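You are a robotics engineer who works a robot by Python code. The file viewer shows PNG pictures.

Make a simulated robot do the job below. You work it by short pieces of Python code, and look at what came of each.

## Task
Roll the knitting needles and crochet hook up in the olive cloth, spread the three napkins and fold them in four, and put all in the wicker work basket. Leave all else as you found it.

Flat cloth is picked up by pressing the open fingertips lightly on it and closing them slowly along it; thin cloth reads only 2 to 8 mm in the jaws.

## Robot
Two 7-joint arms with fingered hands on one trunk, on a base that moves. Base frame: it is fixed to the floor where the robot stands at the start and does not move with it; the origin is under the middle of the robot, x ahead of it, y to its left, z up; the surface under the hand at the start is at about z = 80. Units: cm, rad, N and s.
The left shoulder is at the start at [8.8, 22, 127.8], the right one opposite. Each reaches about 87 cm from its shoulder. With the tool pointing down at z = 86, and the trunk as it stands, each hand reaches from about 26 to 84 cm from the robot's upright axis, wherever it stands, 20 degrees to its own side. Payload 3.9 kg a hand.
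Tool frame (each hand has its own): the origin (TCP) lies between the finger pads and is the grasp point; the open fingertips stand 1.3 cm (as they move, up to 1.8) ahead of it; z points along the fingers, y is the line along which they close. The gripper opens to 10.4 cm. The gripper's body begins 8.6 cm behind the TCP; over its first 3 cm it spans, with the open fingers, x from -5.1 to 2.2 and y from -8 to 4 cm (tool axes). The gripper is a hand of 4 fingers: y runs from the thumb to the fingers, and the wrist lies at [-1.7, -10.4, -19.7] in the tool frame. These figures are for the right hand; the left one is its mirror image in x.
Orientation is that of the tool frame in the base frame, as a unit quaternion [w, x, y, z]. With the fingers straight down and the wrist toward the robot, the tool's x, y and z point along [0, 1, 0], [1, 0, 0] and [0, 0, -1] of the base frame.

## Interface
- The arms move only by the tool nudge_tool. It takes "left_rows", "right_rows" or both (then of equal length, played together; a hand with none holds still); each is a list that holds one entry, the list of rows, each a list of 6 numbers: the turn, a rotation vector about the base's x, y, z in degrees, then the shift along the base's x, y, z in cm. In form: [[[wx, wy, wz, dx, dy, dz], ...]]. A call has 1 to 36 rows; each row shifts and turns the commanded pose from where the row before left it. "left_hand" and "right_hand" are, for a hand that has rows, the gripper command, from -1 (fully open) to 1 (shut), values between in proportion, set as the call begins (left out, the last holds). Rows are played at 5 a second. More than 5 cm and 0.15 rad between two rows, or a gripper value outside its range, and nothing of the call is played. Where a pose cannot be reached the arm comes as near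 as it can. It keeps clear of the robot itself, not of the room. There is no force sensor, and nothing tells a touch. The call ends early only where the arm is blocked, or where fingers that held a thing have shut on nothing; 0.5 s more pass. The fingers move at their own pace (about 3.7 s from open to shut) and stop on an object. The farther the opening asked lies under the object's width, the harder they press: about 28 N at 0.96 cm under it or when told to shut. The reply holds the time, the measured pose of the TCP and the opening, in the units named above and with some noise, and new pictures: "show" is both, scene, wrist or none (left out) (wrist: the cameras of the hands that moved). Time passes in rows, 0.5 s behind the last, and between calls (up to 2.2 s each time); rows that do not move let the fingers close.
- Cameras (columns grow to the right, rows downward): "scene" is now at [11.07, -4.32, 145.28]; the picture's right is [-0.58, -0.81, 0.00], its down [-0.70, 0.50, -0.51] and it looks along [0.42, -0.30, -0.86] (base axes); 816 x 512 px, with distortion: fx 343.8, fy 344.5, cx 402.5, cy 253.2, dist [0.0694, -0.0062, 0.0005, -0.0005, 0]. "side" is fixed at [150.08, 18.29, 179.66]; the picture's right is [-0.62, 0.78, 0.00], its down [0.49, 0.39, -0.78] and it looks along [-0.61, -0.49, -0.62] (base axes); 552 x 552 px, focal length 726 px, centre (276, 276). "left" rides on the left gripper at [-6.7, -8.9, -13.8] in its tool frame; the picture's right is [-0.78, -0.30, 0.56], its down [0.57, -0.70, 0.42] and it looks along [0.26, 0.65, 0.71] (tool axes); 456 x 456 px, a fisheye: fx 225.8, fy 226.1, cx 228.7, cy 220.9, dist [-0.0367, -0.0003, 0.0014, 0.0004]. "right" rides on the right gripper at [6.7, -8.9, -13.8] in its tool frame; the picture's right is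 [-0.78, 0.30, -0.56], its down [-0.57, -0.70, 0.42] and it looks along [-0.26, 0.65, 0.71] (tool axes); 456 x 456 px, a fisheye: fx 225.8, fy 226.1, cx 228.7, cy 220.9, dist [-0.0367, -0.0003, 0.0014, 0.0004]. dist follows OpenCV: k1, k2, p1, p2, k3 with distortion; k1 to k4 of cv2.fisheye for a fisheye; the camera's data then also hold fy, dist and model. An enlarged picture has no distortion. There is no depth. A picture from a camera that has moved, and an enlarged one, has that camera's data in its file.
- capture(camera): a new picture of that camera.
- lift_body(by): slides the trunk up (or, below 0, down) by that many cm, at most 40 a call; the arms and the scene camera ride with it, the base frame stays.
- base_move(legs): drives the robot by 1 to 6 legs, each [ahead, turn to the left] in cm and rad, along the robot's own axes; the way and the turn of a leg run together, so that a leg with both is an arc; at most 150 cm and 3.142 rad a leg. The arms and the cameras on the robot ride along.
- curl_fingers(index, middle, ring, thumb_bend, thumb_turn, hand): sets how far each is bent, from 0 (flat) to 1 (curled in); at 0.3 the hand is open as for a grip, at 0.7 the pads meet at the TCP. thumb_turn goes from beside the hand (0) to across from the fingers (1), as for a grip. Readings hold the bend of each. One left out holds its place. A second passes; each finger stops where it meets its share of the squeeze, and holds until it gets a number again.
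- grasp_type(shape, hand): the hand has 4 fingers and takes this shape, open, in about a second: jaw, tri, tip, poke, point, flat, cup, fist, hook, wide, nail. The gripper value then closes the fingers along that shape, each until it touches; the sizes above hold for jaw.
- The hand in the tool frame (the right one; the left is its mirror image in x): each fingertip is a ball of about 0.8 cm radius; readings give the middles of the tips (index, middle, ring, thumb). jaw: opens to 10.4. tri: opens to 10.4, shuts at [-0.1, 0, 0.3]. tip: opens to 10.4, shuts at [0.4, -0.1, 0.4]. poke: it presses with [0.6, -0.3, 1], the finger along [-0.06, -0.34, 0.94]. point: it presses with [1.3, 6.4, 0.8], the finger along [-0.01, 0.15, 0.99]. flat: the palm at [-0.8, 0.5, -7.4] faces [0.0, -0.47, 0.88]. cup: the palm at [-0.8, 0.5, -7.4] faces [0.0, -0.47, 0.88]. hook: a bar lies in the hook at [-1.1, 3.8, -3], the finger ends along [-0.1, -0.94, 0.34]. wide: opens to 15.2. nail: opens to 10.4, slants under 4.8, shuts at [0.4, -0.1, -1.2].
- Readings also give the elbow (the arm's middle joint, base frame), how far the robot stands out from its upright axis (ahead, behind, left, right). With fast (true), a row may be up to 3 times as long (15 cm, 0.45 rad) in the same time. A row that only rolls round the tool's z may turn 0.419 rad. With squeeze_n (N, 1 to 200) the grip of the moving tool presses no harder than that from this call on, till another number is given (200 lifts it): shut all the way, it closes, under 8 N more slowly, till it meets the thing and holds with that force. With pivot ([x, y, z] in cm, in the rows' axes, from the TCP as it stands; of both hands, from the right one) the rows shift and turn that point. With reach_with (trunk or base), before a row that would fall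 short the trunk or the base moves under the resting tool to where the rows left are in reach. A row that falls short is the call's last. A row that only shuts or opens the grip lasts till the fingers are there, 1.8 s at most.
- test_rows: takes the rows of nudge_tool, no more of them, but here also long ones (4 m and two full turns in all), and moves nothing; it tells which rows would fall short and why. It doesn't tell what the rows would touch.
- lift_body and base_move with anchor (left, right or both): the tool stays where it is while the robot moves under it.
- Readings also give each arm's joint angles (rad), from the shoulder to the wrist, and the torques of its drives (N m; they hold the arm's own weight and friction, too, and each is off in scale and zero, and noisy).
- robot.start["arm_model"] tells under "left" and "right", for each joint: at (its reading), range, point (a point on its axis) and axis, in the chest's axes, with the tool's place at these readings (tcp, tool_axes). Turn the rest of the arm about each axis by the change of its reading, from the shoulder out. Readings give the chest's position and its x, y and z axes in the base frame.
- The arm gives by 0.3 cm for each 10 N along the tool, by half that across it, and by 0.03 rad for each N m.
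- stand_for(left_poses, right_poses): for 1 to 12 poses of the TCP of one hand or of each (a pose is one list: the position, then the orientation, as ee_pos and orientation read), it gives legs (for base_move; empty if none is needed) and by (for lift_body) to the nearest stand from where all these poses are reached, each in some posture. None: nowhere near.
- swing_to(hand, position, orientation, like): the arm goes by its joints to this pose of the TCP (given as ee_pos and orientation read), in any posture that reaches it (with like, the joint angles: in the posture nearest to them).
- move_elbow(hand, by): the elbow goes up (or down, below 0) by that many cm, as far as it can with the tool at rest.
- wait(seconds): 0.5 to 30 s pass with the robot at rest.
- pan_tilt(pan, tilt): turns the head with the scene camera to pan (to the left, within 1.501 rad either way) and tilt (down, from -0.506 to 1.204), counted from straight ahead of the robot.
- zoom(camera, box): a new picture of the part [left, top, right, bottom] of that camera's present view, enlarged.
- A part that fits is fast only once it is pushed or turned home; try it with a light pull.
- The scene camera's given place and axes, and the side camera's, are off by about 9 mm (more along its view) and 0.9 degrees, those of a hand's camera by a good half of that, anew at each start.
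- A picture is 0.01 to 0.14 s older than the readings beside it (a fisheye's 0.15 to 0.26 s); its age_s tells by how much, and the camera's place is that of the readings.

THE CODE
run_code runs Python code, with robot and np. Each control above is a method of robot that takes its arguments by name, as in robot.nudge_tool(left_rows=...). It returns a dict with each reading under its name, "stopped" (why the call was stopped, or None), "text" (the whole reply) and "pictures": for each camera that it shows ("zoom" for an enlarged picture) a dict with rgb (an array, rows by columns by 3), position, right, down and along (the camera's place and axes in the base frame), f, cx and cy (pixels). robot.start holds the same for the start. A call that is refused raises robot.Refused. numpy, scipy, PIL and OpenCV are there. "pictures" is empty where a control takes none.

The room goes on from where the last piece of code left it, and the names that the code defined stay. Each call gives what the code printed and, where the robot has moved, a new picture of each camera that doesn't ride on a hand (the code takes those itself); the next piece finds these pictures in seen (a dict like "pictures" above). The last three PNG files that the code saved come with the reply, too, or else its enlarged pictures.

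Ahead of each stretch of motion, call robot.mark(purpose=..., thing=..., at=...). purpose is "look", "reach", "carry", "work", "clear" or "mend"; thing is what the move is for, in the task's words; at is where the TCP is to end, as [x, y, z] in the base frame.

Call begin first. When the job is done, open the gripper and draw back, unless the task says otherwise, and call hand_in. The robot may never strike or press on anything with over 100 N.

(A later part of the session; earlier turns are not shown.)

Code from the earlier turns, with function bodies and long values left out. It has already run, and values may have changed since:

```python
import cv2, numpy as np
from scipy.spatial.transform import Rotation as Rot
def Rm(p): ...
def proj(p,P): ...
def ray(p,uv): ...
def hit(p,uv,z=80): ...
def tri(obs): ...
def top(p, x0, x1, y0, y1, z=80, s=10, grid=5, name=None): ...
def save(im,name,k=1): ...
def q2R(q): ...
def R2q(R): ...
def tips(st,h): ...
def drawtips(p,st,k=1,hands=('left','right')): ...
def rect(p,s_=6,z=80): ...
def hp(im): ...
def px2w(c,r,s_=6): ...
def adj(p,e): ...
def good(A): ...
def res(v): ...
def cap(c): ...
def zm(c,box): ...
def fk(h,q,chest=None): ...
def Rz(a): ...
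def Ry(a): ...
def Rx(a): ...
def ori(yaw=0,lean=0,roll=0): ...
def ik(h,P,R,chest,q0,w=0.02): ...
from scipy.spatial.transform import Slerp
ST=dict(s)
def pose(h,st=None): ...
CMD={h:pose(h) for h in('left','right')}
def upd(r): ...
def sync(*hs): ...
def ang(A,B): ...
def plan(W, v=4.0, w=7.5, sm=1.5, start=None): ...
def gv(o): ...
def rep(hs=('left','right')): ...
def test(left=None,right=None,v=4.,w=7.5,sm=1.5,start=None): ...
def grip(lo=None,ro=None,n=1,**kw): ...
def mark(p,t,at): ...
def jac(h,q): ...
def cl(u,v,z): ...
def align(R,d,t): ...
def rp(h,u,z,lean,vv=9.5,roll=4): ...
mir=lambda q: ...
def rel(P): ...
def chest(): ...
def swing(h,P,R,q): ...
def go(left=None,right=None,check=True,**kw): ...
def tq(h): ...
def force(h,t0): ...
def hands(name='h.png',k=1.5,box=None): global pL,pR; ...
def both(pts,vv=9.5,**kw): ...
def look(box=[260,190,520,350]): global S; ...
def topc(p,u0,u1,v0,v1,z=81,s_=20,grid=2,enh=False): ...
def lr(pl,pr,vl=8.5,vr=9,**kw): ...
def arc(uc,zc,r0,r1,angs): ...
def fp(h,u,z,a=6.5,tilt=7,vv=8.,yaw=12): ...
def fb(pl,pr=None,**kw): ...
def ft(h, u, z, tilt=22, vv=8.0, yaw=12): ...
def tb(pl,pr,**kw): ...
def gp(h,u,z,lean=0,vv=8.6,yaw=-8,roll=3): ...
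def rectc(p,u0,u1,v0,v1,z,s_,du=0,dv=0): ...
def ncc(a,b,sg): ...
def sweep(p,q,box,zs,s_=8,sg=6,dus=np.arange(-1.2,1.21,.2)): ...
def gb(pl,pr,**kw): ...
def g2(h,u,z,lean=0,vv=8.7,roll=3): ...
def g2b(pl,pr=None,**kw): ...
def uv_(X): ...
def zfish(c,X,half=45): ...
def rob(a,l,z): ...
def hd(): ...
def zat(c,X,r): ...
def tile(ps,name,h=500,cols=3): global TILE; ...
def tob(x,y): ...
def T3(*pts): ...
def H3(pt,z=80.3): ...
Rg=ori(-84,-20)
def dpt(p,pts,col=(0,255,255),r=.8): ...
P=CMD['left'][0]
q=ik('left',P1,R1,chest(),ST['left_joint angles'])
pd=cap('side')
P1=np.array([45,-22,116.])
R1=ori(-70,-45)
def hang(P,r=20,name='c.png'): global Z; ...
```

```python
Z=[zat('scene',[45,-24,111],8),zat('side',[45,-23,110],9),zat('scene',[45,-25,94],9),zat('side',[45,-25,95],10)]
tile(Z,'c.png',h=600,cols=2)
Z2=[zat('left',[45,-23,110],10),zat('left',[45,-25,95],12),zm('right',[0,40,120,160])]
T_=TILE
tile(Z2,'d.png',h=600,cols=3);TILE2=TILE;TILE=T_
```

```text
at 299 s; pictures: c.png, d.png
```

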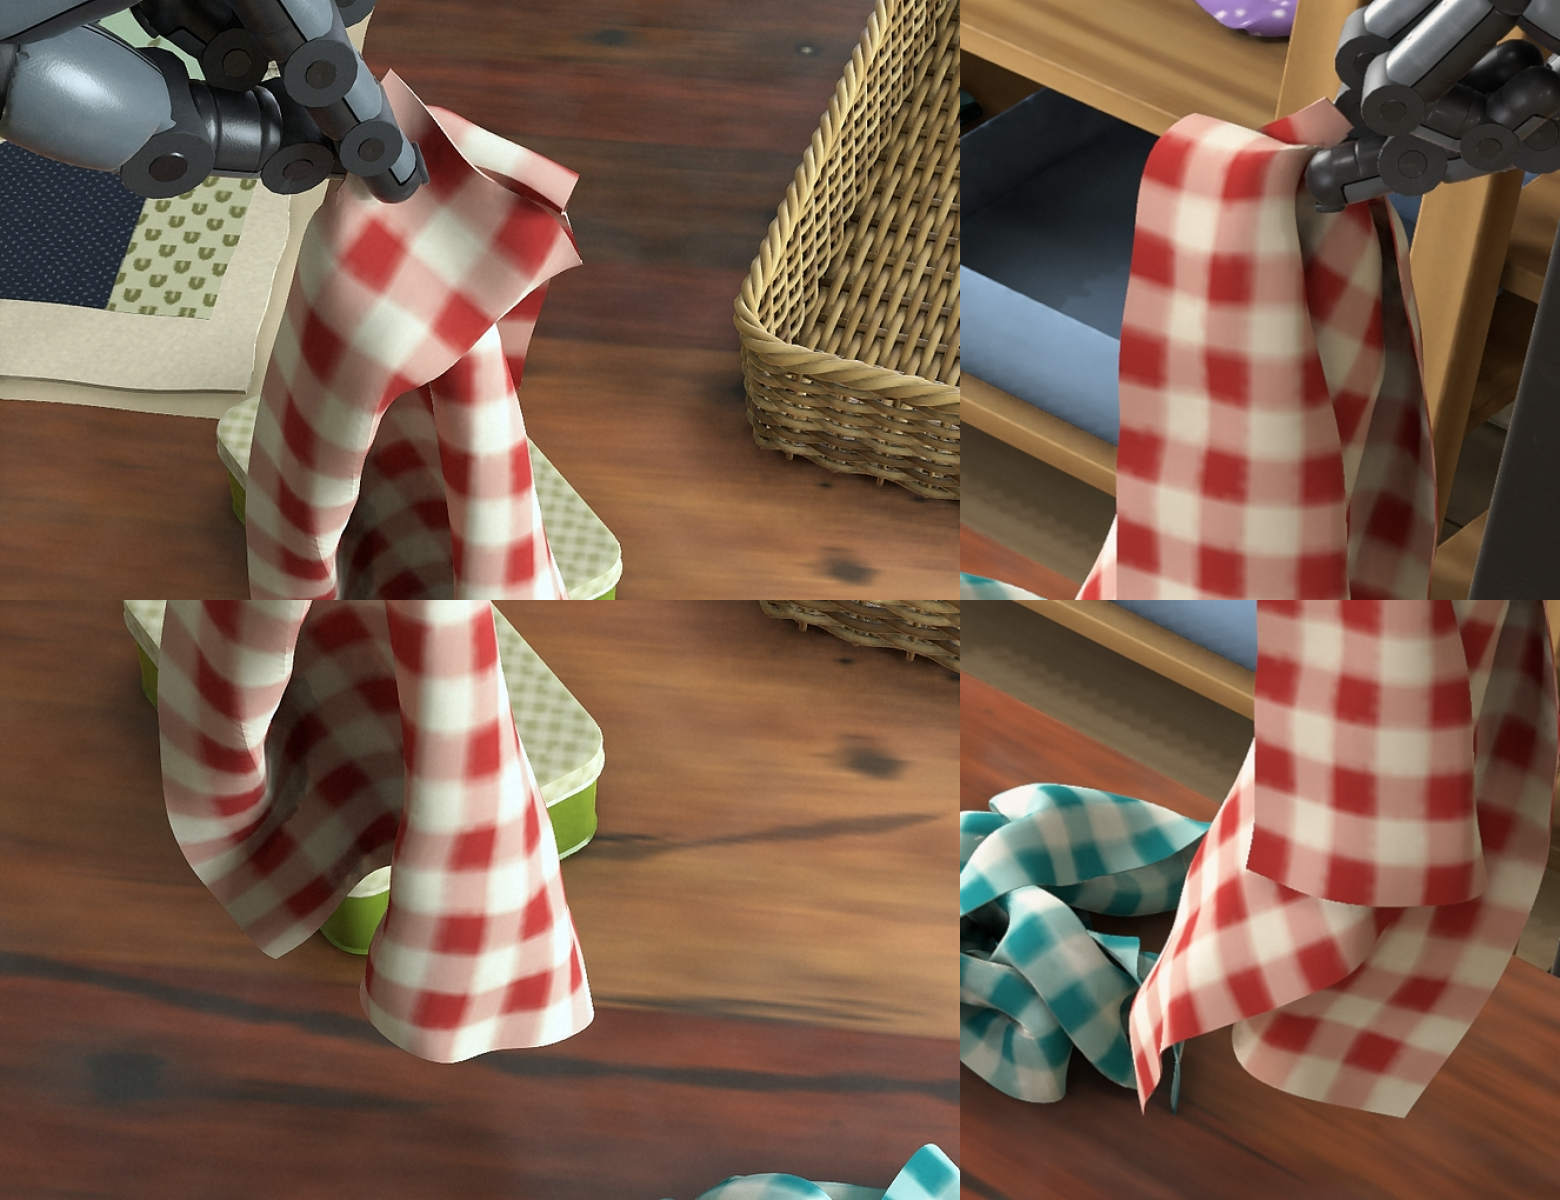

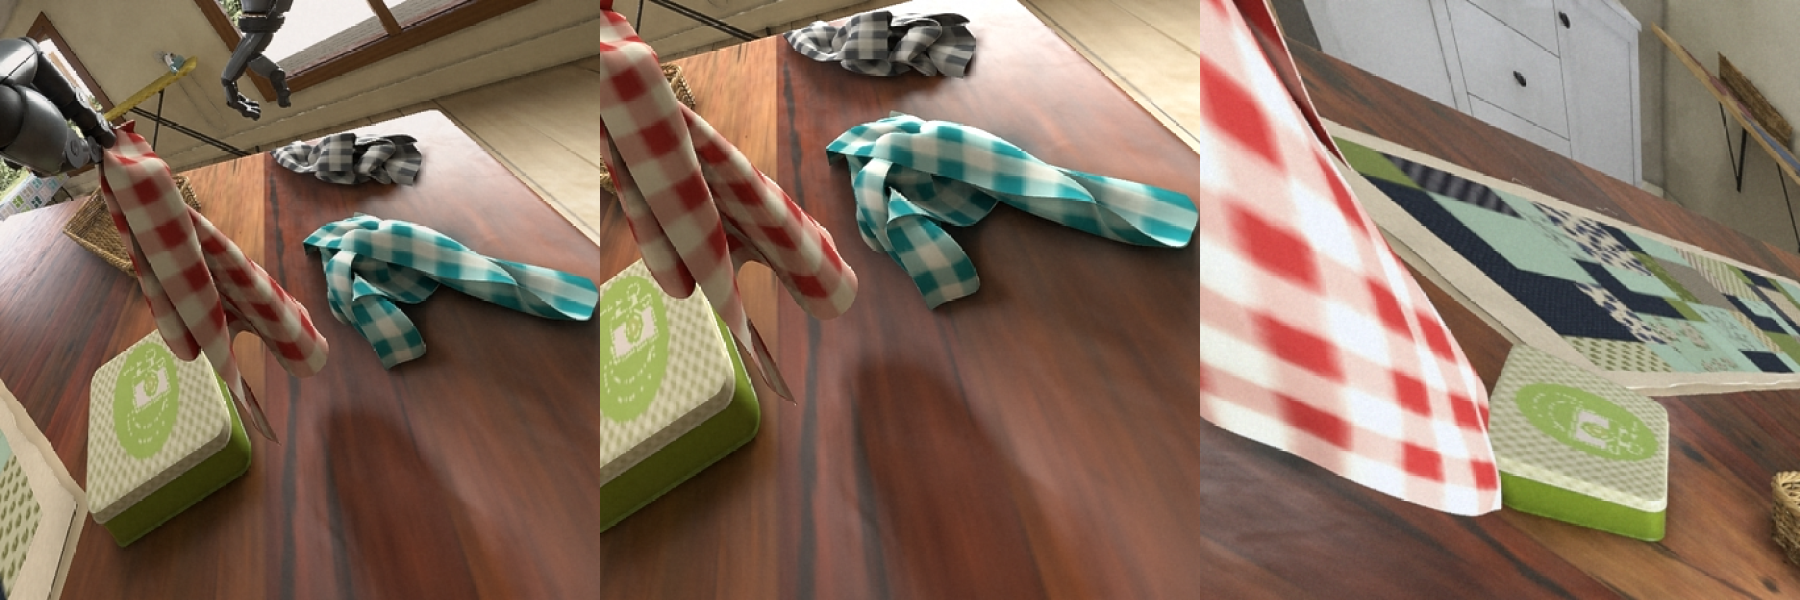

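```python
print('B',T3((273,958),(1405,1117)))
print('C',T3((593,1015),(1143,1115)))
print('A',T3((391,68),(1327,98)))
print('D',T3((522,385),(1246,870)))
print('fold',T3((578,175),(1197,113)))
print(robot.start['arm_model']['left'])
```

```text
B (array([ 46.06, -18.36,  89.94]), [0.11, 0.11])
C (array([ 46.44, -28.05,  85.59]), [0.71, 0.71])
A (array([ 45.49, -22.03, 117.25]), [0.05, 0.05])
D (array([ 51.63, -24.13, 101.28]), [1.07, 1.07])
fold (array([ 44.55, -26.32, 114.91]), [0.18, 0.18])
{'at': [1.10602, 0.63338, -1.42297, 2.24065, 0.50719, -1.69087, 1.79961], 'range': [[-1.15192, 2.96706], [-0.40143, 2.56563], [-2.56563, 2.56563], [0.03491, 2.51327], [-2.86234, 2.86234], [-2.00713, 2.00713], [-3.00197, 3.00197]], 'point': [[6.98, 15.37, 0.01], [8.82, 21.99, 1.09], [16.15, 25.79, -1.58], [34.3, 32.0, -8.68], [34.25, 20.81, -10.31], [33.35, -2.99, -7.51], [36.66, -2.99, -11.9]], 'axis': [[0.0, -0.9554, -0.2954], [0.4482, -0.2641, 0.8541], [-0.8447, -0.4378, 0.3079], [-0.4002, 0.1346, -0.9065], [0.2458, 0.9687, 0.0353], [-0.7786, 0.219, -0.588], [-0.6026, 0.0002, 0.798]], 'slides': [False, False, False, False, False, False, False], 'tcp': [43.82, -4.7, -27.15], 'tool_axes': [[-0.0062, 1.0, -0.005], [1.0, 0.0062, 0.001], [0.001, -0.0049, -1.0]]}
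at 299 s; pictures: none, as the robot has not moved
```

```python
oC=tob(1143,1115);oB=tob(1405,1117)
TILE1=TILE;TILE=TILE2
print('C',tri([oC,tob(1501,511)]))
print('B',tri([oB,tob(795,403)]))
TILE=TILE1
for yaw in(-120,-135,-150):
  for lean in (-45,-60):
    P=np.array([46,-24,127.]);R=ori(yaw,lean)
    q,e=ik('left',P,R,chest(),ST['left_joint angles']);print(yaw,lean,q,round(e,3))
for h_ in(70,90,110,130):
    q,e=ik('right',np.array([42,-32,97.]),ori(h_-90,0,90),chest(),ST['right_joint angles']);print(h_,q,round(e,3))
```

```text
C (array([ 47.68, -27.12,  86.41]), [0.35, 0.35])
B (array([ 46.19, -18.68,  90.13]), [0.26, 0.26])
-120 -45 [ 0.96  0.55 -0.07  1.43  2.23 -1.72 -0.83] 0.0
-120 -60 [ 0.86  0.45  0.03  1.41  2.31 -1.68 -0.86] 0.0
-135 -45 [ 1.14  0.47 -0.11  1.13  2.3  -1.99 -0.94] 0.0
-135 -60 [ 1.04  0.35  0.05  1.09  2.34 -1.98 -0.88] 0.0
-150 -45 [ 1.43  0.69 -0.82  0.92  2.84 -1.99 -1.3 ] 2.134
-150 -60 [ 1.25  0.58 -0.54  0.89  2.84 -1.99 -1.13] 2.438
70 [-0.17  0.53 -0.63  2.01  0.61  0.03  1.28] 0.0
90 [ 0.39  0.99 -1.15  1.86  0.74  0.43  1.62] 0.0
110 [ 0.76  0.96 -1.51  1.53  0.43  0.81  2.09] 0.0
130 [ 0.96  0.76 -1.7   1.12  0.26  1.24  2.31] 0.0
at 299 s; pictures: none, as the robot has not moved
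```

```python
P2=np.array([47,-23,127.]);R2=ori(-125,-48)
Pr=np.array([47,-42,98.]);Rr=ori(20,0,90)
L=[((P1+P2)/2,ori(-98,-46)),(P2,R2)];Rw=[(np.array([43,-50,100.]),ori(7,0,45)),(Pr,Rr)]
test(left=L,right=Rw)
q,e=ik('right',Pr,Rr,chest(),ST['right_joint angles']);print(q,fk('right',q,chest())[2])
```

```text
14 every row is in reach
left fingertips at the last pose, as now bent (base frame): [[46.3, -22.6, 126.7], [50.4, -19.9, 130.7], [52.4, -20.4, 130.9], [47.7, -23.2, 126.5]]
right fingertips at the last pose, as now bent (base frame): [[49.0, -40.8, 98.9], [48.9, -40.8, 96.9], [49.1, -41.2, 94.9], [44.6, -42.5, 98.0]]
[ 0.83  0.95 -1.54  1.19  0.37  1.11  2.27] [[ -1.77 -40.31 126.67]
 [ -0.94 -47.18 127.31]
 [  3.47 -54.08 124.44]
 [ 15.34 -68.42 115.96]
 [ 23.6  -68.52 108.23]
 [ 43.91 -64.05  96.31]
 [ 45.52 -58.79  96.32]]
at 299 s; pictures: scene, side
```

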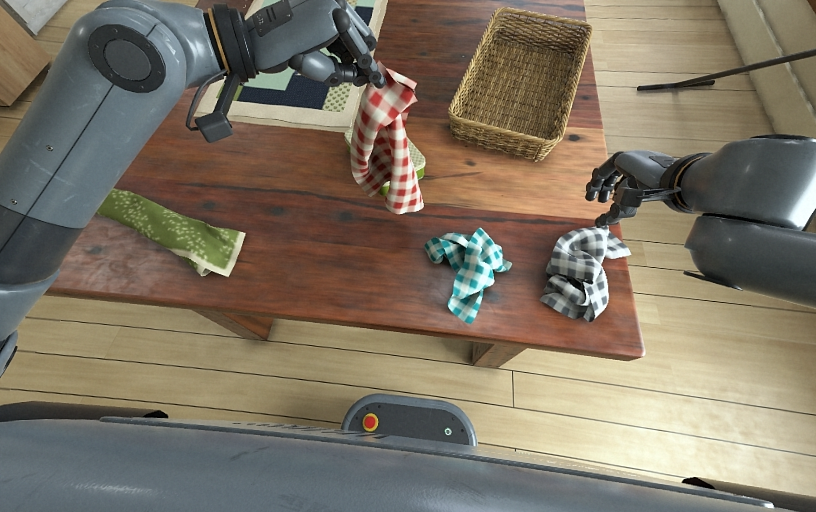

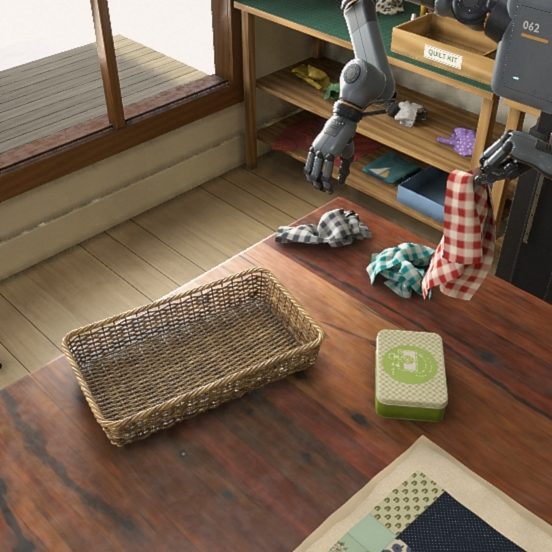

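```python
P2=np.array([47,-23,128.]);Pr=np.array([47,-41,99.])
L=[((P1+P2)/2,ori(-98,-46)),(P2,R2)];Rw=[(np.array([43,-50,101.]),ori(7,0,45)),(Pr,Rr)]
mark('reach','red napkin',Pr)
go(left=L,right=Rw,ro=4.5,post=3)
c=[45,-28,102]
tile([zat('scene',c,10),zat('side',c,11),zat('right',c,11),zat('left',c,11)],'c.png',h=600,cols=2)
```

```text
left [ 46.99 -22.97 127.96] err [-0.01  0.03 -0.04] 0.2 gap 0.0 lowtip 126.36 q [ 1.05  0.58 -0.13  1.25  2.35 -1.8  -0.92] elb [ 30.51   4.5  119.2 ]
right [ 46.99 -41.01  99.  ] err [-0.01 -0.01  0.  ] 0.2 gap 4.41 lowtip 95.05 q [ 0.45  0.74 -0.45  1.29  2.46 -1.13 -0.09] elb [ 10.6  -65.9  108.32]
at 306 s; pictures: scene, side, c.png
```

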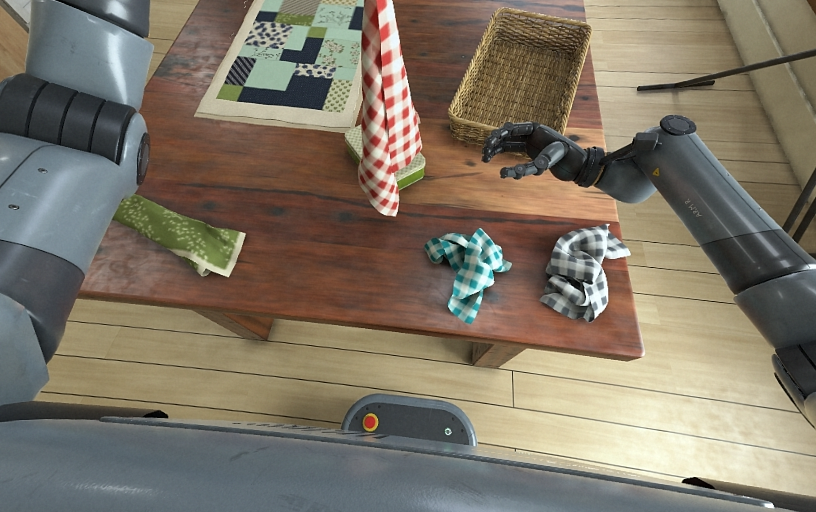

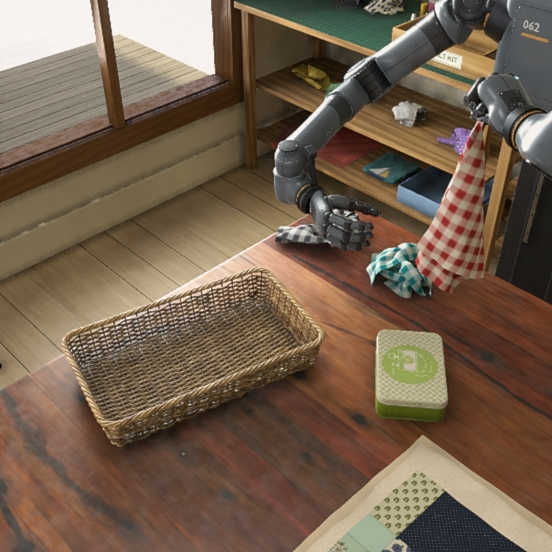

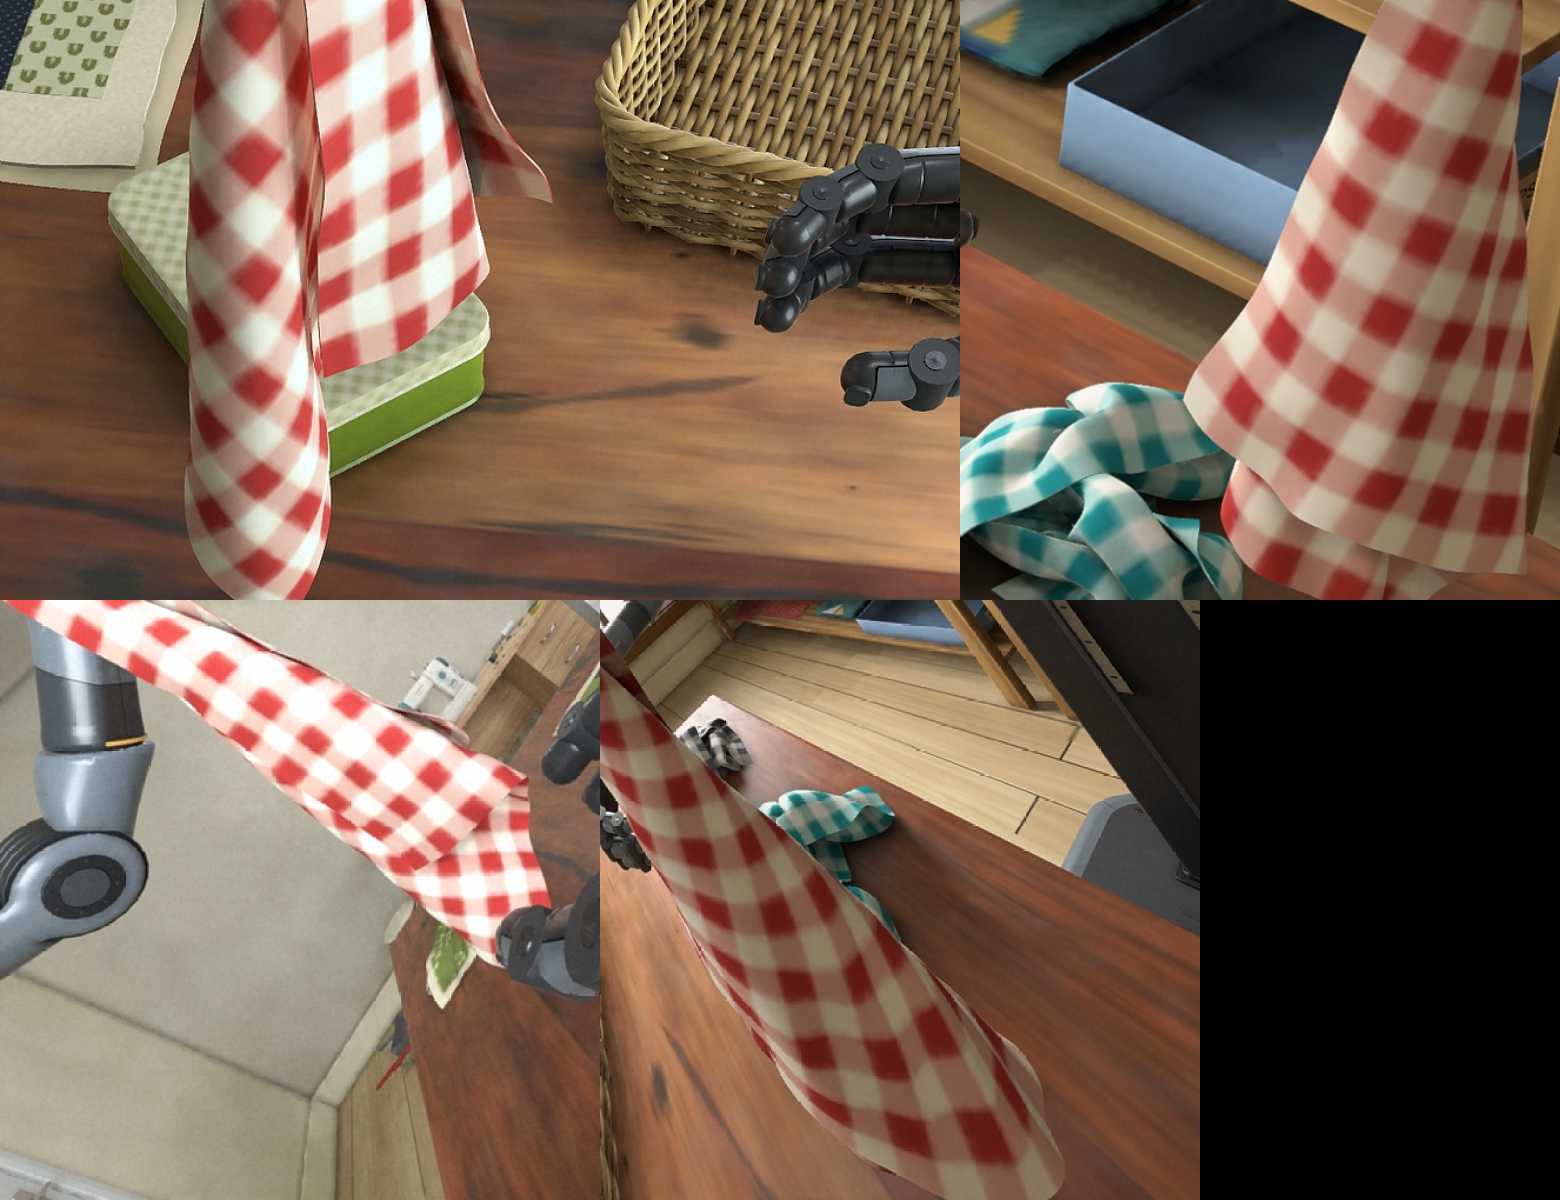

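```python
c=[46,-24,101]
tile([zat('scene',c,17),zat('side',[46,-24,108],22),zat('right',c,18),zat('left',[46,-24,115],16)],'c.png',h=640,cols=2)
T_=TILE
tile([zat('side',[47,-23,125],7),zat('left',[47,-23,127],5),cap('right')],'d.png',h=560,cols=3);TILE2=TILE;TILE=T_
print(np.array(ST['left_fingertips']))
```

```text
[[-0.56 -1.22 -0.15]
 [ 1.12 -0.08 -5.83]
 [ 3.03 -0.5  -6.46]
 [ 0.62  0.16 -0.05]]
at 308 s; pictures: c.png, d.png
```

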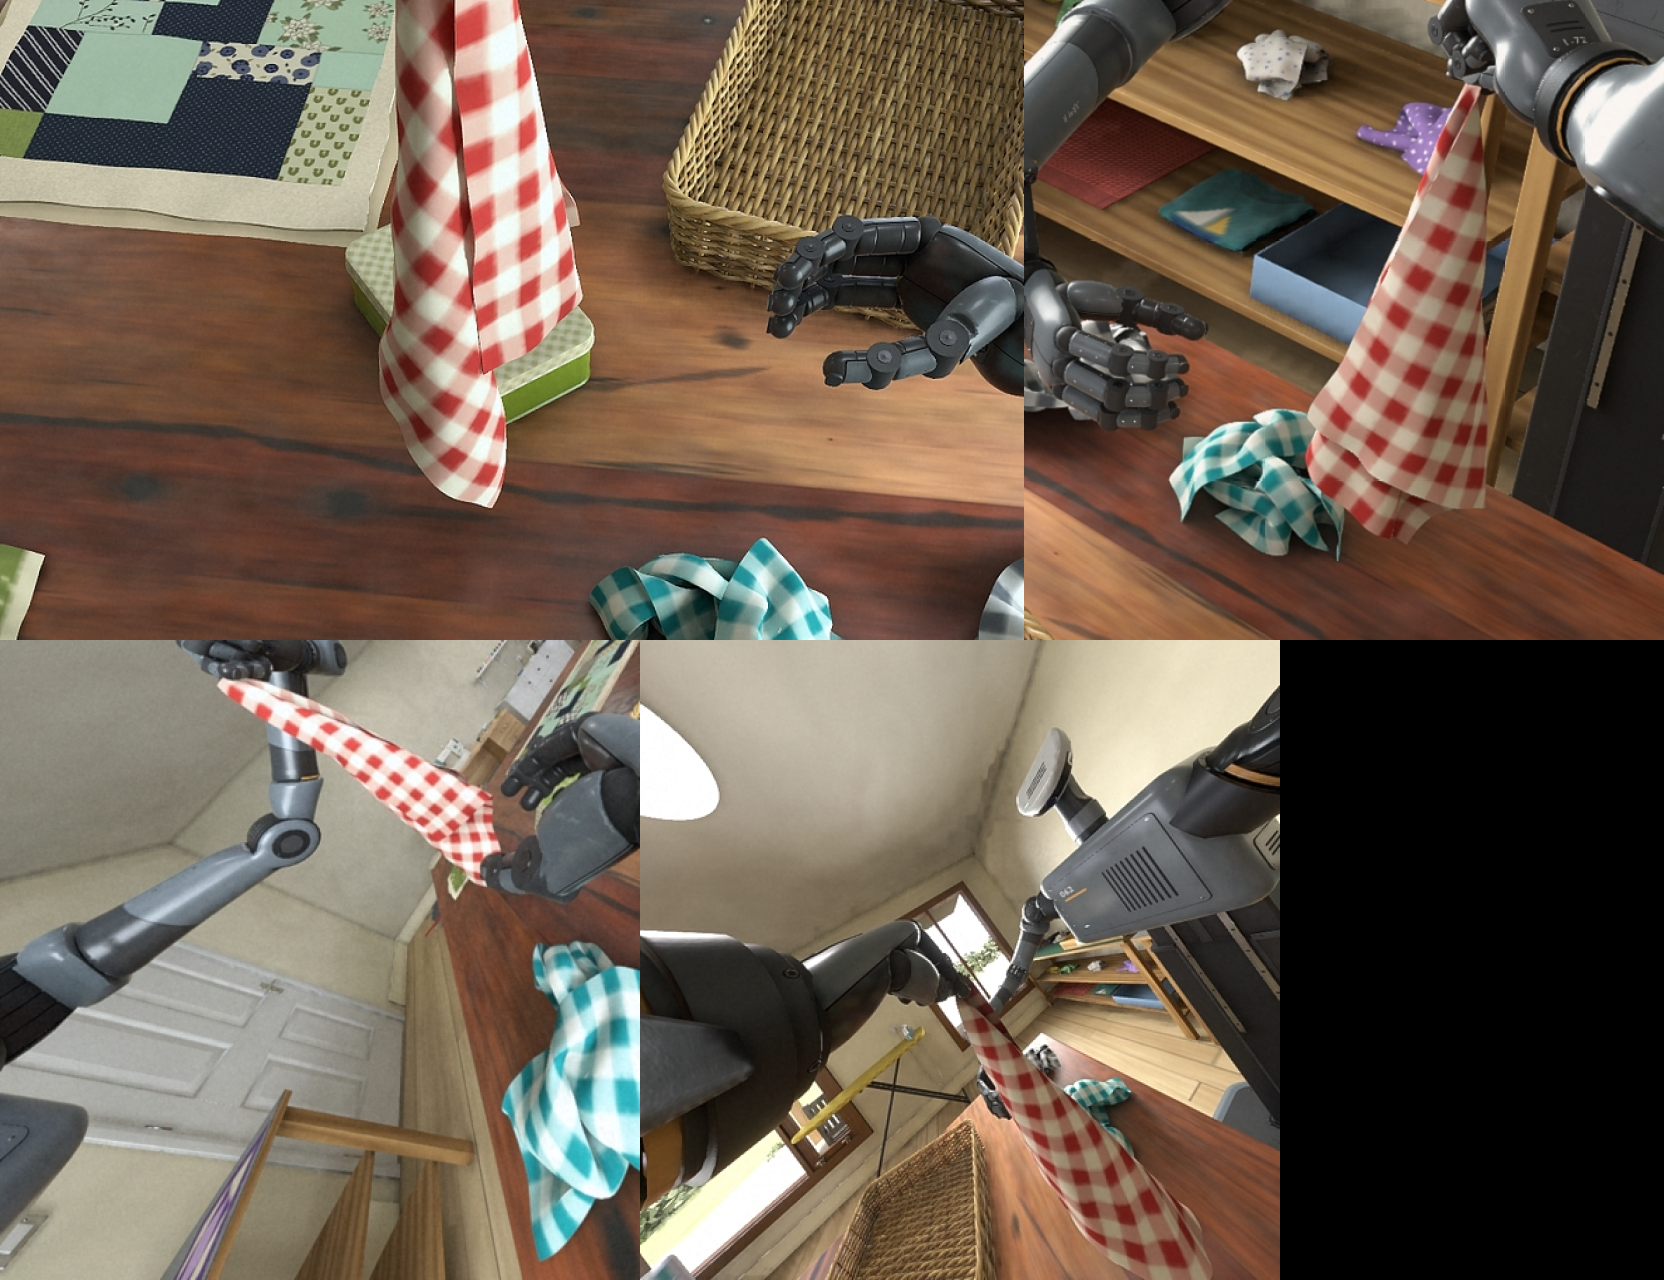

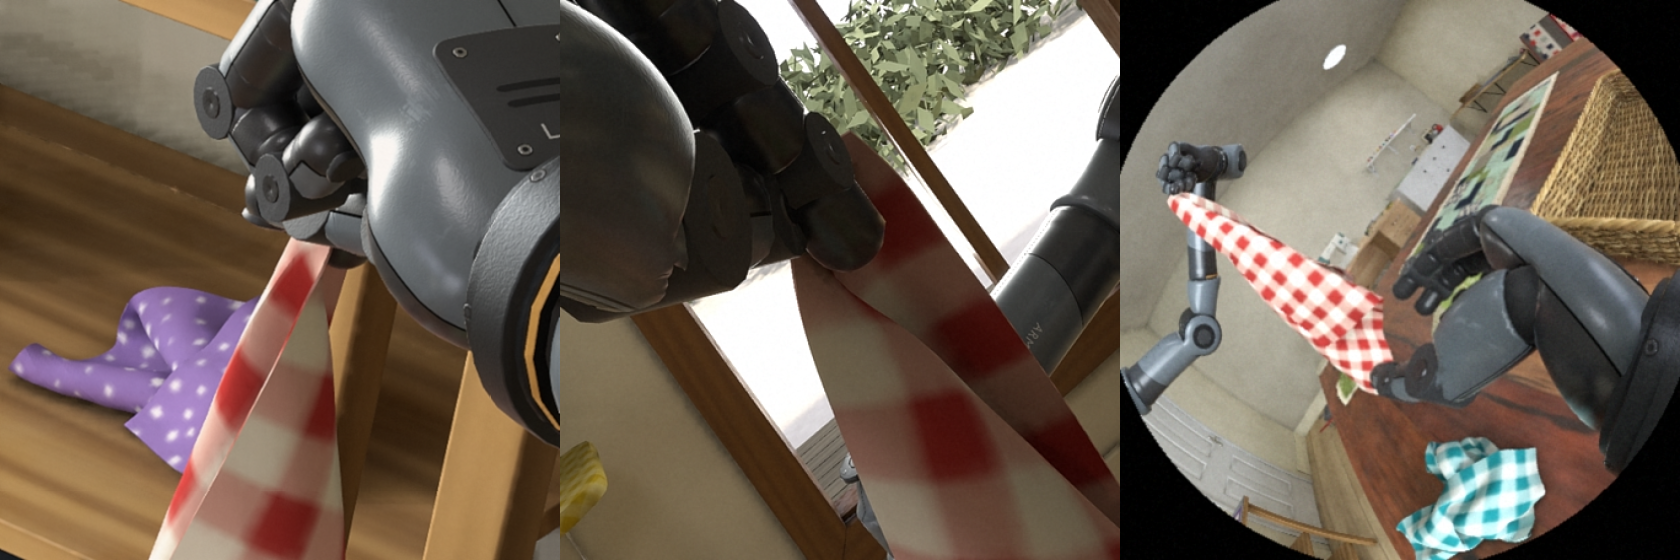

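```python
c=[46,-24,96]
tile([zat('scene',c,10),zat('side',[46,-23,96],10),zat('right',c,9),zat('left',c,9)],'c.png',h=640,cols=2)
```

```text
at 308 s; pictures: c.png
```

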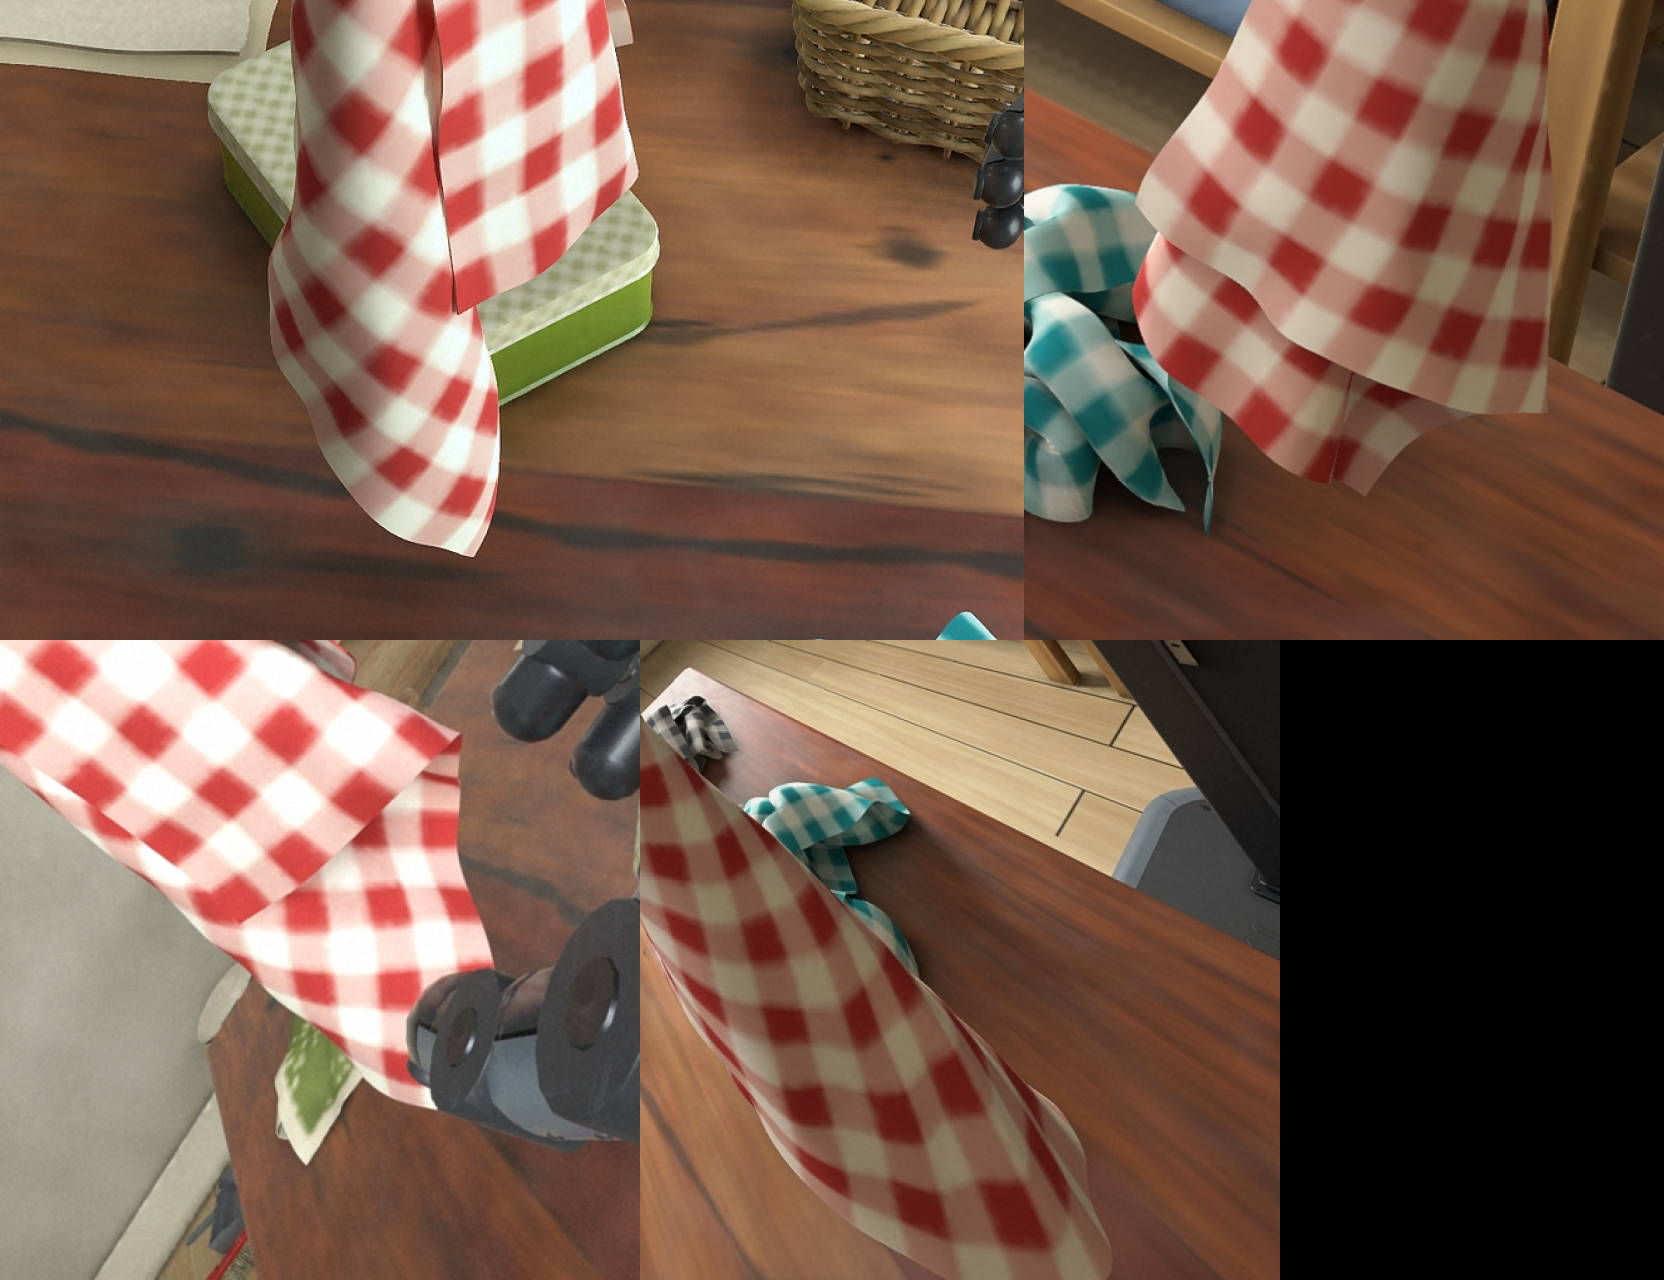

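```python
print('D',T3((458,314),(242,921)))
print('Dhem',T3((638,178),(461,735)))
print('C',T3((473,556),(1365,495)))
p,u=tob(1547,412)
for z in(97,98,99,100):print('B',hit(p,u,z))
print('Bhem',T3((632,42),(1137,203)))
```

```text
D (array([ 44.03, -22.4 ,  98.74]), [0.01, 0.01])
Dhem (array([ 51.49, -28.04,  96.95]), [0.4, 0.4])
C (array([ 42.88, -22.54,  87.35]), [0.1, 0.1])
B [ 47.41 -15.98  97.  ]
B [ 48.65 -15.56  98.  ]
B [ 49.9  -15.15  99.  ]
B [ 51.14 -14.74 100.  ]
Bhem (array([ 51.82, -27.73, 101.75]), [0.07, 0.07])
at 308 s; pictures: none, as the robot has not moved
```

```python
P3=np.array([57,-28,130.]);R3=ori(-25,-48)
Pr=np.array([40.5,-34,102.]);Rr=ori(-52,0,90)
L=[(np.array([53,-24,130.]),ori(-75,-48)),(P3,R3)];Rw=[(np.array([42,-39,101.]),ori(-16,0,90)),(Pr,Rr)]
test(left=L,right=Rw,w=6)
for h,P,R in(('left',P3,R3),('right',Pr,Rr)):
    q,e=ik(h,P,R,chest(),ST[h+'_joint angles']);print(q,e,fk(h,q,chest())[2][[3,5]])
```

```text
19 every row is in reach
left fingertips at the last pose, as now bent (base frame): [[56.0, -28.1, 129.3], [53.5, -25.0, 133.8], [53.6, -23.0, 134.0], [57.4, -27.4, 130.1]]
right fingertips at the last pose, as now bent (base frame): [[42.6, -36.1, 103.0], [42.6, -36.1, 100.9], [42.3, -36.3, 98.8], [38.8, -31.3, 102.0]]
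[ 0.68  0.06 -0.29  2.05 -0.03 -1.18  0.3 ] 0.0001174213444564437 [[ 22.97  -6.62 106.03]
 [ 38.14 -17.35 135.39]]
[-0.44  0.27 -0.46  2.3   2.28  0.37 -0.68] 6.625366615280112e-05 [[-13.66 -51.9  100.24]
 [ 18.57 -37.87 100.32]]
at 308 s; pictures: scene, side
```

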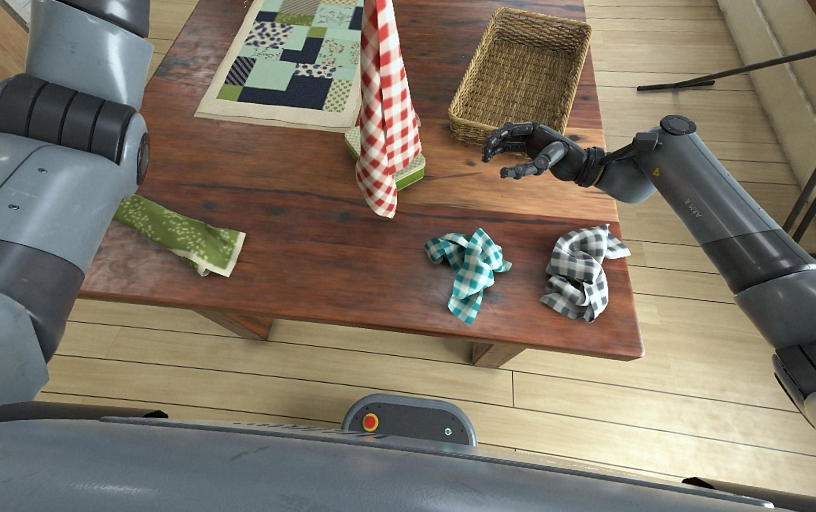

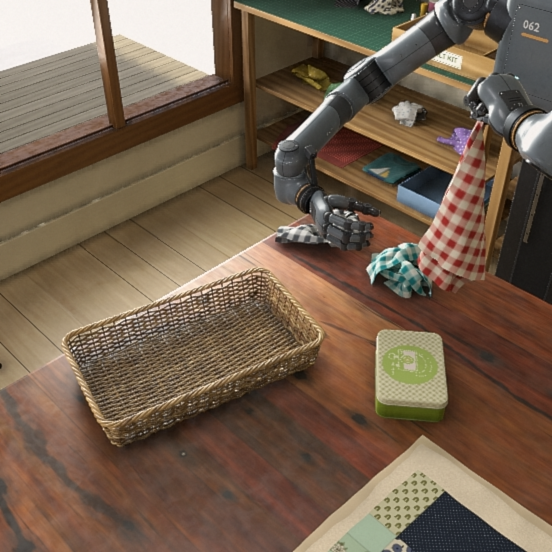

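```python
def ltest(left=None,right=None):
    a={}
    for h,W in(('left',left),('right',right)):
        if not W: continue
        prev=CMD[h];rows=[]
        for p in W:
            p=prev if p is None else (np.array(p[0],float),prev[1] if p[1] is None else p[1])
            rows.append([float(x) for x in np.r_[np.degrees(Rot.from_matrix(p[1]@prev[1].T).as_rotvec()),p[0]-prev[0]]]);prev=p
        a[h+'_rows']=[rows]
    print(robot.test_rows(**a)['text'][:1200])
Rw2=Rw+[([50,-27,102],Rr),([50,-36,110],ori(-25,-20,50)),([48,-38,116],ori(0,-30,15)),([45,-28,100],ori(-6,0,4)),([50,-26,82],ori(-6,10,4)),([30,-24,82],ori(-6,-40,4))]
ltest(right=Rw2)
def track(h,W,ch=None,q=None,n=8):
    ch=ch or chest();q=np.array(ST[h+'_joint angles']) if q is None else q;prev=CMD[h]
    for p in W:
        sl=Slerp([0,1],Rot.from_matrix([prev[1],p[1]]))
        for t in np.linspace(0,1,n+1)[1:]:
            q,e=ik(h,prev[0]*(1-t)+np.array(p[0])*t,sl(t).as_matrix(),ch,q,w=.3)
        print(np.round(q,2),round(e,2));prev=(np.array(p[0],float),p[1])
track('right',Rw2)
```

```text
right hand would fall short: row 4, 5, 6, 7, 8 (row 4: joint 5 at its end (1 is at the shoulder); short by 5.5 cm and 0.384 rad; another posture of the arm reaches the last pose; with reach_with the robot looks for a place from which the rows are in reach)
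right fingertips at the last pose, as now bent (base frame): [[32.6, -23.2, 83.7], [32.4, -25.3, 83.5], [32.1, -27.4, 83.7], [27.8, -23.7, 79.8]]
[-0.08  0.92 -0.36  2.07  2.5  -0.17 -0.13] 0.0
[-0.3   0.47 -0.57  2.32  2.16  0.59 -0.43] 0.0
[ 0.02  0.22 -0.62  1.99  2.2   0.65 -0.52] 0.0
[ 2.21  0.89 -2.49  2.24  2.84  0.97  0.39] 2.36
[ 2.45  1.12 -2.55  2.32  2.84  0.69 -0.23] 4.75
[ 2.89 -0.38 -2.55  2.02  2.84  0.16  1.38] 1.9
[ 1.77  0.2  -2.46  1.5   0.96 -0.44  2.3 ] 0.0
[ 1.35 -0.08 -2.55  1.82  0.22 -1.97  2.95] 0.0
at 308 s; pictures: scene, side
```

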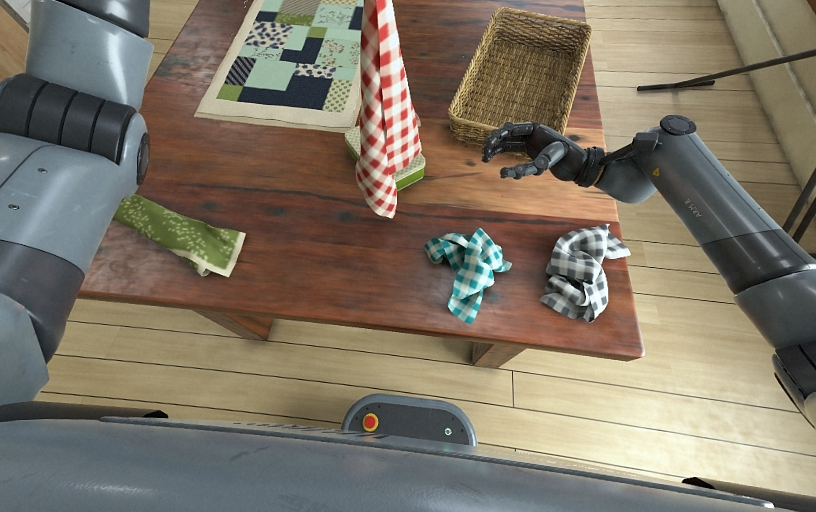

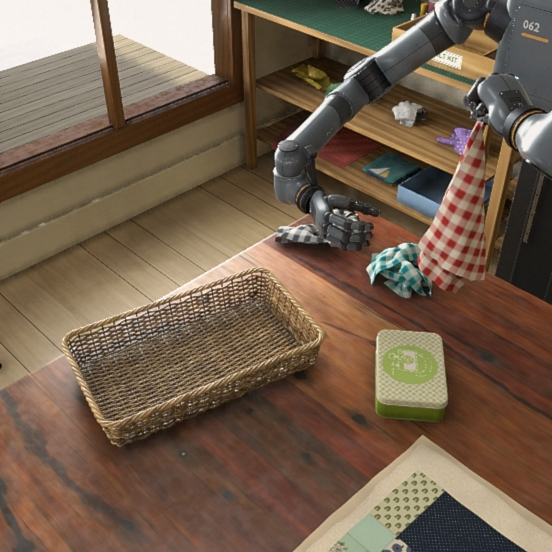

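```python
Rr=ori(-52,0,84)
Rw=[(np.array([42,-39,101.]),ori(-16,0,62)),(np.array([41,-36,101.5]),ori(-38,0,66)),(Pr,Rr)]
Rw2=Rw+[([50,-27,102],Rr),([50,-36,110],ori(-25,-20,50)),([48,-38,116],ori(0,-30,15)),([45,-28,100],ori(-6,0,4)),([50,-26,82],ori(-6,10,4)),([30,-24,82],ori(-6,-40,4))]
ltest(right=Rw2)
track('right',Rw2)
```

```text
right hand would fall short: row 5, 6, 7, 8, 9 (row 5: joint 5 at its end (1 is at the shoulder); short by 6.6 cm and 0.419 rad; another posture of the arm reaches the last pose; with reach_with the robot looks for a place from which the rows are in reach)
right fingertips at the last pose, as now bent (base frame): [[32.6, -23.2, 83.7], [32.4, -25.3, 83.5], [32.1, -27.4, 83.7], [27.8, -23.7, 79.8]]
[ 1.02  1.5  -1.44  2.28  2.84  0.34 -0.12] 0.01
[ 1.36  1.23 -1.86  2.43  2.84  1.13  0.15] 0.48
[ 1.06  0.97 -1.7   2.36  2.58  1.58  0.26] 0.0
[ 1.12  0.7  -1.56  2.    2.74  1.45  0.21] 0.0
[ 2.21  0.89 -2.49  2.24  2.84  0.97  0.39] 2.36
[ 2.45  1.12 -2.55  2.32  2.84  0.69 -0.23] 4.75
[ 2.89 -0.38 -2.55  2.02  2.84  0.16  1.38] 1.9
[ 1.77  0.2  -2.46  1.5   0.96 -0.44  2.3 ] 0.0
[ 1.35 -0.08 -2.55  1.82  0.22 -1.97  2.95] 0.0
at 308 s; pictures: scene, side
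```

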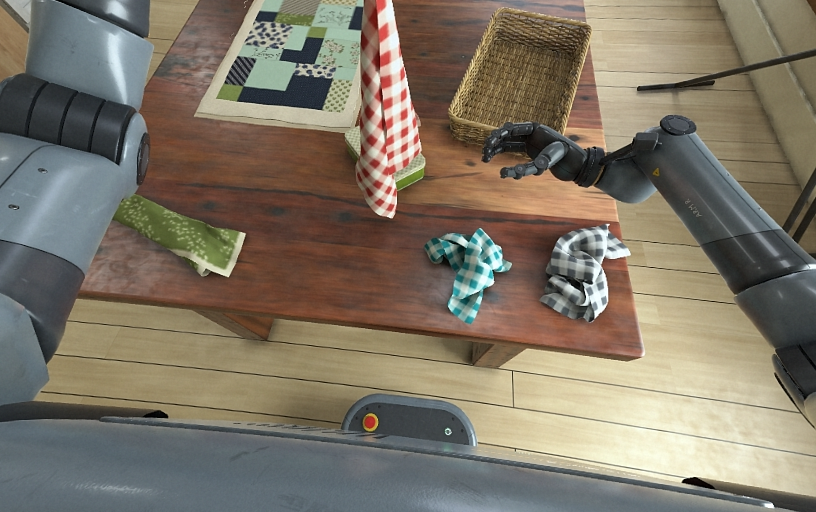

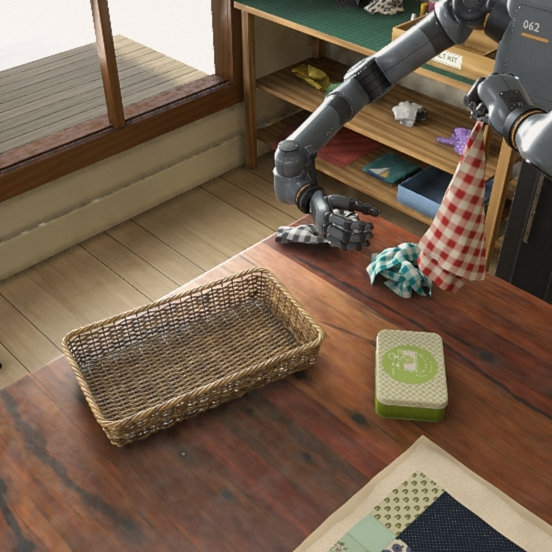

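```python
Rr=ori(-52,0,88)
q,e=ik('right',Pr,Rr,chest(),np.array([0.,0.8,-0.9,2.3,-0.5,-0.8,2.2]));print(q,e)
q0=np.array(ST['right_joint angles'])
for t in np.linspace(0,1,7):
    p,R,pts=fk('right',q0*(1-t)+q*t,chest());print(np.round(p,1),np.round(R[:,2],2),np.round(R[:,0],2),np.round(pts[5],1))
for rl in (100,115):
    Rw=[(np.array([42,-39,101.]),ori(-10,0,rl)),(np.array([41,-36,101.5]),ori(-35,0,rl)),(Pr,Rr)]
    Rw2=Rw+[([50,-27,102],Rr),([50,-36,110],ori(-25,-20,50)),([48,-38,116],ori(0,-30,15)),([45,-28,100],ori(-6,0,4)),([50,-26,82],ori(-6,10,4)),([30,-24,82],ori(-6,-40,4))]
    ltest(right=Rw2);track('right',Rw2[:6])
```

```text
[-0.51  0.07 -0.51  2.01 -1.57 -0.23  2.98] 0.8420513313415243
[ 47. -41.  99.] [-0.34  0.94  0.  ] [0. 0. 1.] [ 43.8 -63.1  97.3]
[ 44.4 -39.7  84.6] [-0.28  0.94 -0.22] [0.39 0.32 0.86] [ 40.  -60.2  92.3]
[ 43.9 -40.8  76.9] [-0.07  0.89 -0.45] [0.6  0.4  0.69] [ 36.1 -56.6  90.6]
[ 45.2 -41.9  77. ] [ 0.24  0.79 -0.57] [0.66 0.3  0.69] [ 31.9 -52.3  91.7]
[ 45.9 -41.4  83.8] [ 0.55  0.68 -0.49] [0.53 0.17 0.83] [ 27.5 -47.5  94.7]
[ 44.2 -38.6  93.7] [ 0.74  0.62 -0.27] [0.29 0.07 0.96] [ 22.8 -42.6  98.6]
[ 40.6 -34.  102.3] [ 0.78  0.62 -0.07] [0.07 0.03 1.  ] [ 18.7 -38.  102.2]
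right hand would fall short: row 5, 6, 7, 8, 9 (row 5: joint 5 at its end (1 is at the shoulder); short by 5.7 cm and 0.401 rad; another posture of the arm reaches the last pose; with reach_with the robot looks for a place from which the rows are in reach)
right fingertips at the last pose, as now bent (base frame): [[32.6, -23.2, 83.7], [32.4, -25.3, 83.5], [32.1, -27.4, 83.7], [27.8, -23.7, 79.8]]
[-0.09  0.74 -0.28  1.89  2.59 -0.47 -0.21] 0.0
[-0.35  0.41 -0.29  2.14  2.47 -0.07 -0.5 ] 0.0
[-0.43  0.29 -0.45  2.32  2.36  0.41 -0.76] 0.0
[-0.1   0.05 -0.5   1.99  2.31  0.49 -0.81] 0.0
[ 2.21  0.89 -2.49  2.24  2.84  0.97  0.39] 2.36
[ 2.45  1.12 -2.55  2.32  2.84  0.69 -0.23] 4.75
right hand would fall short: row 5, 6, 7, 8, 9 (row 5: joint 5 at its end (1 is at the shoulder); short by 5.7 cm and 0.401 rad; another posture of the arm reaches the last pose; with reach_with the robot looks for a place from which the rows are in reach)
right fingertips at the last pose, as now bent (base frame): [[32.6, -23.2, 83.7], [32.4, -25.3, 83.5], [32.1, -27.4, 83.7], [27.8, -23.7, 79.8]]
[-0.1   0.52 -0.23  1.72  2.72 -0.7  -0.31] 0.0
[-0.37  0.15 -0.19  1.92  2.67 -0.45 -0.7 ] 0.0
[-0.49  0.16 -0.39  2.29  2.55  0.28 -1.02] 0.0
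[-0.19 -0.09 -0.41  1.97  2.43  0.34 -1.05] 0.0
[ 2.21  0.89 -2.49  2.24  2.84  0.97  0.39] 2.36
[ 2.45  1.12 -2.55  2.32  2.84  0.69 -0.23] 4.75
at 308 s; pictures: scene, side
```

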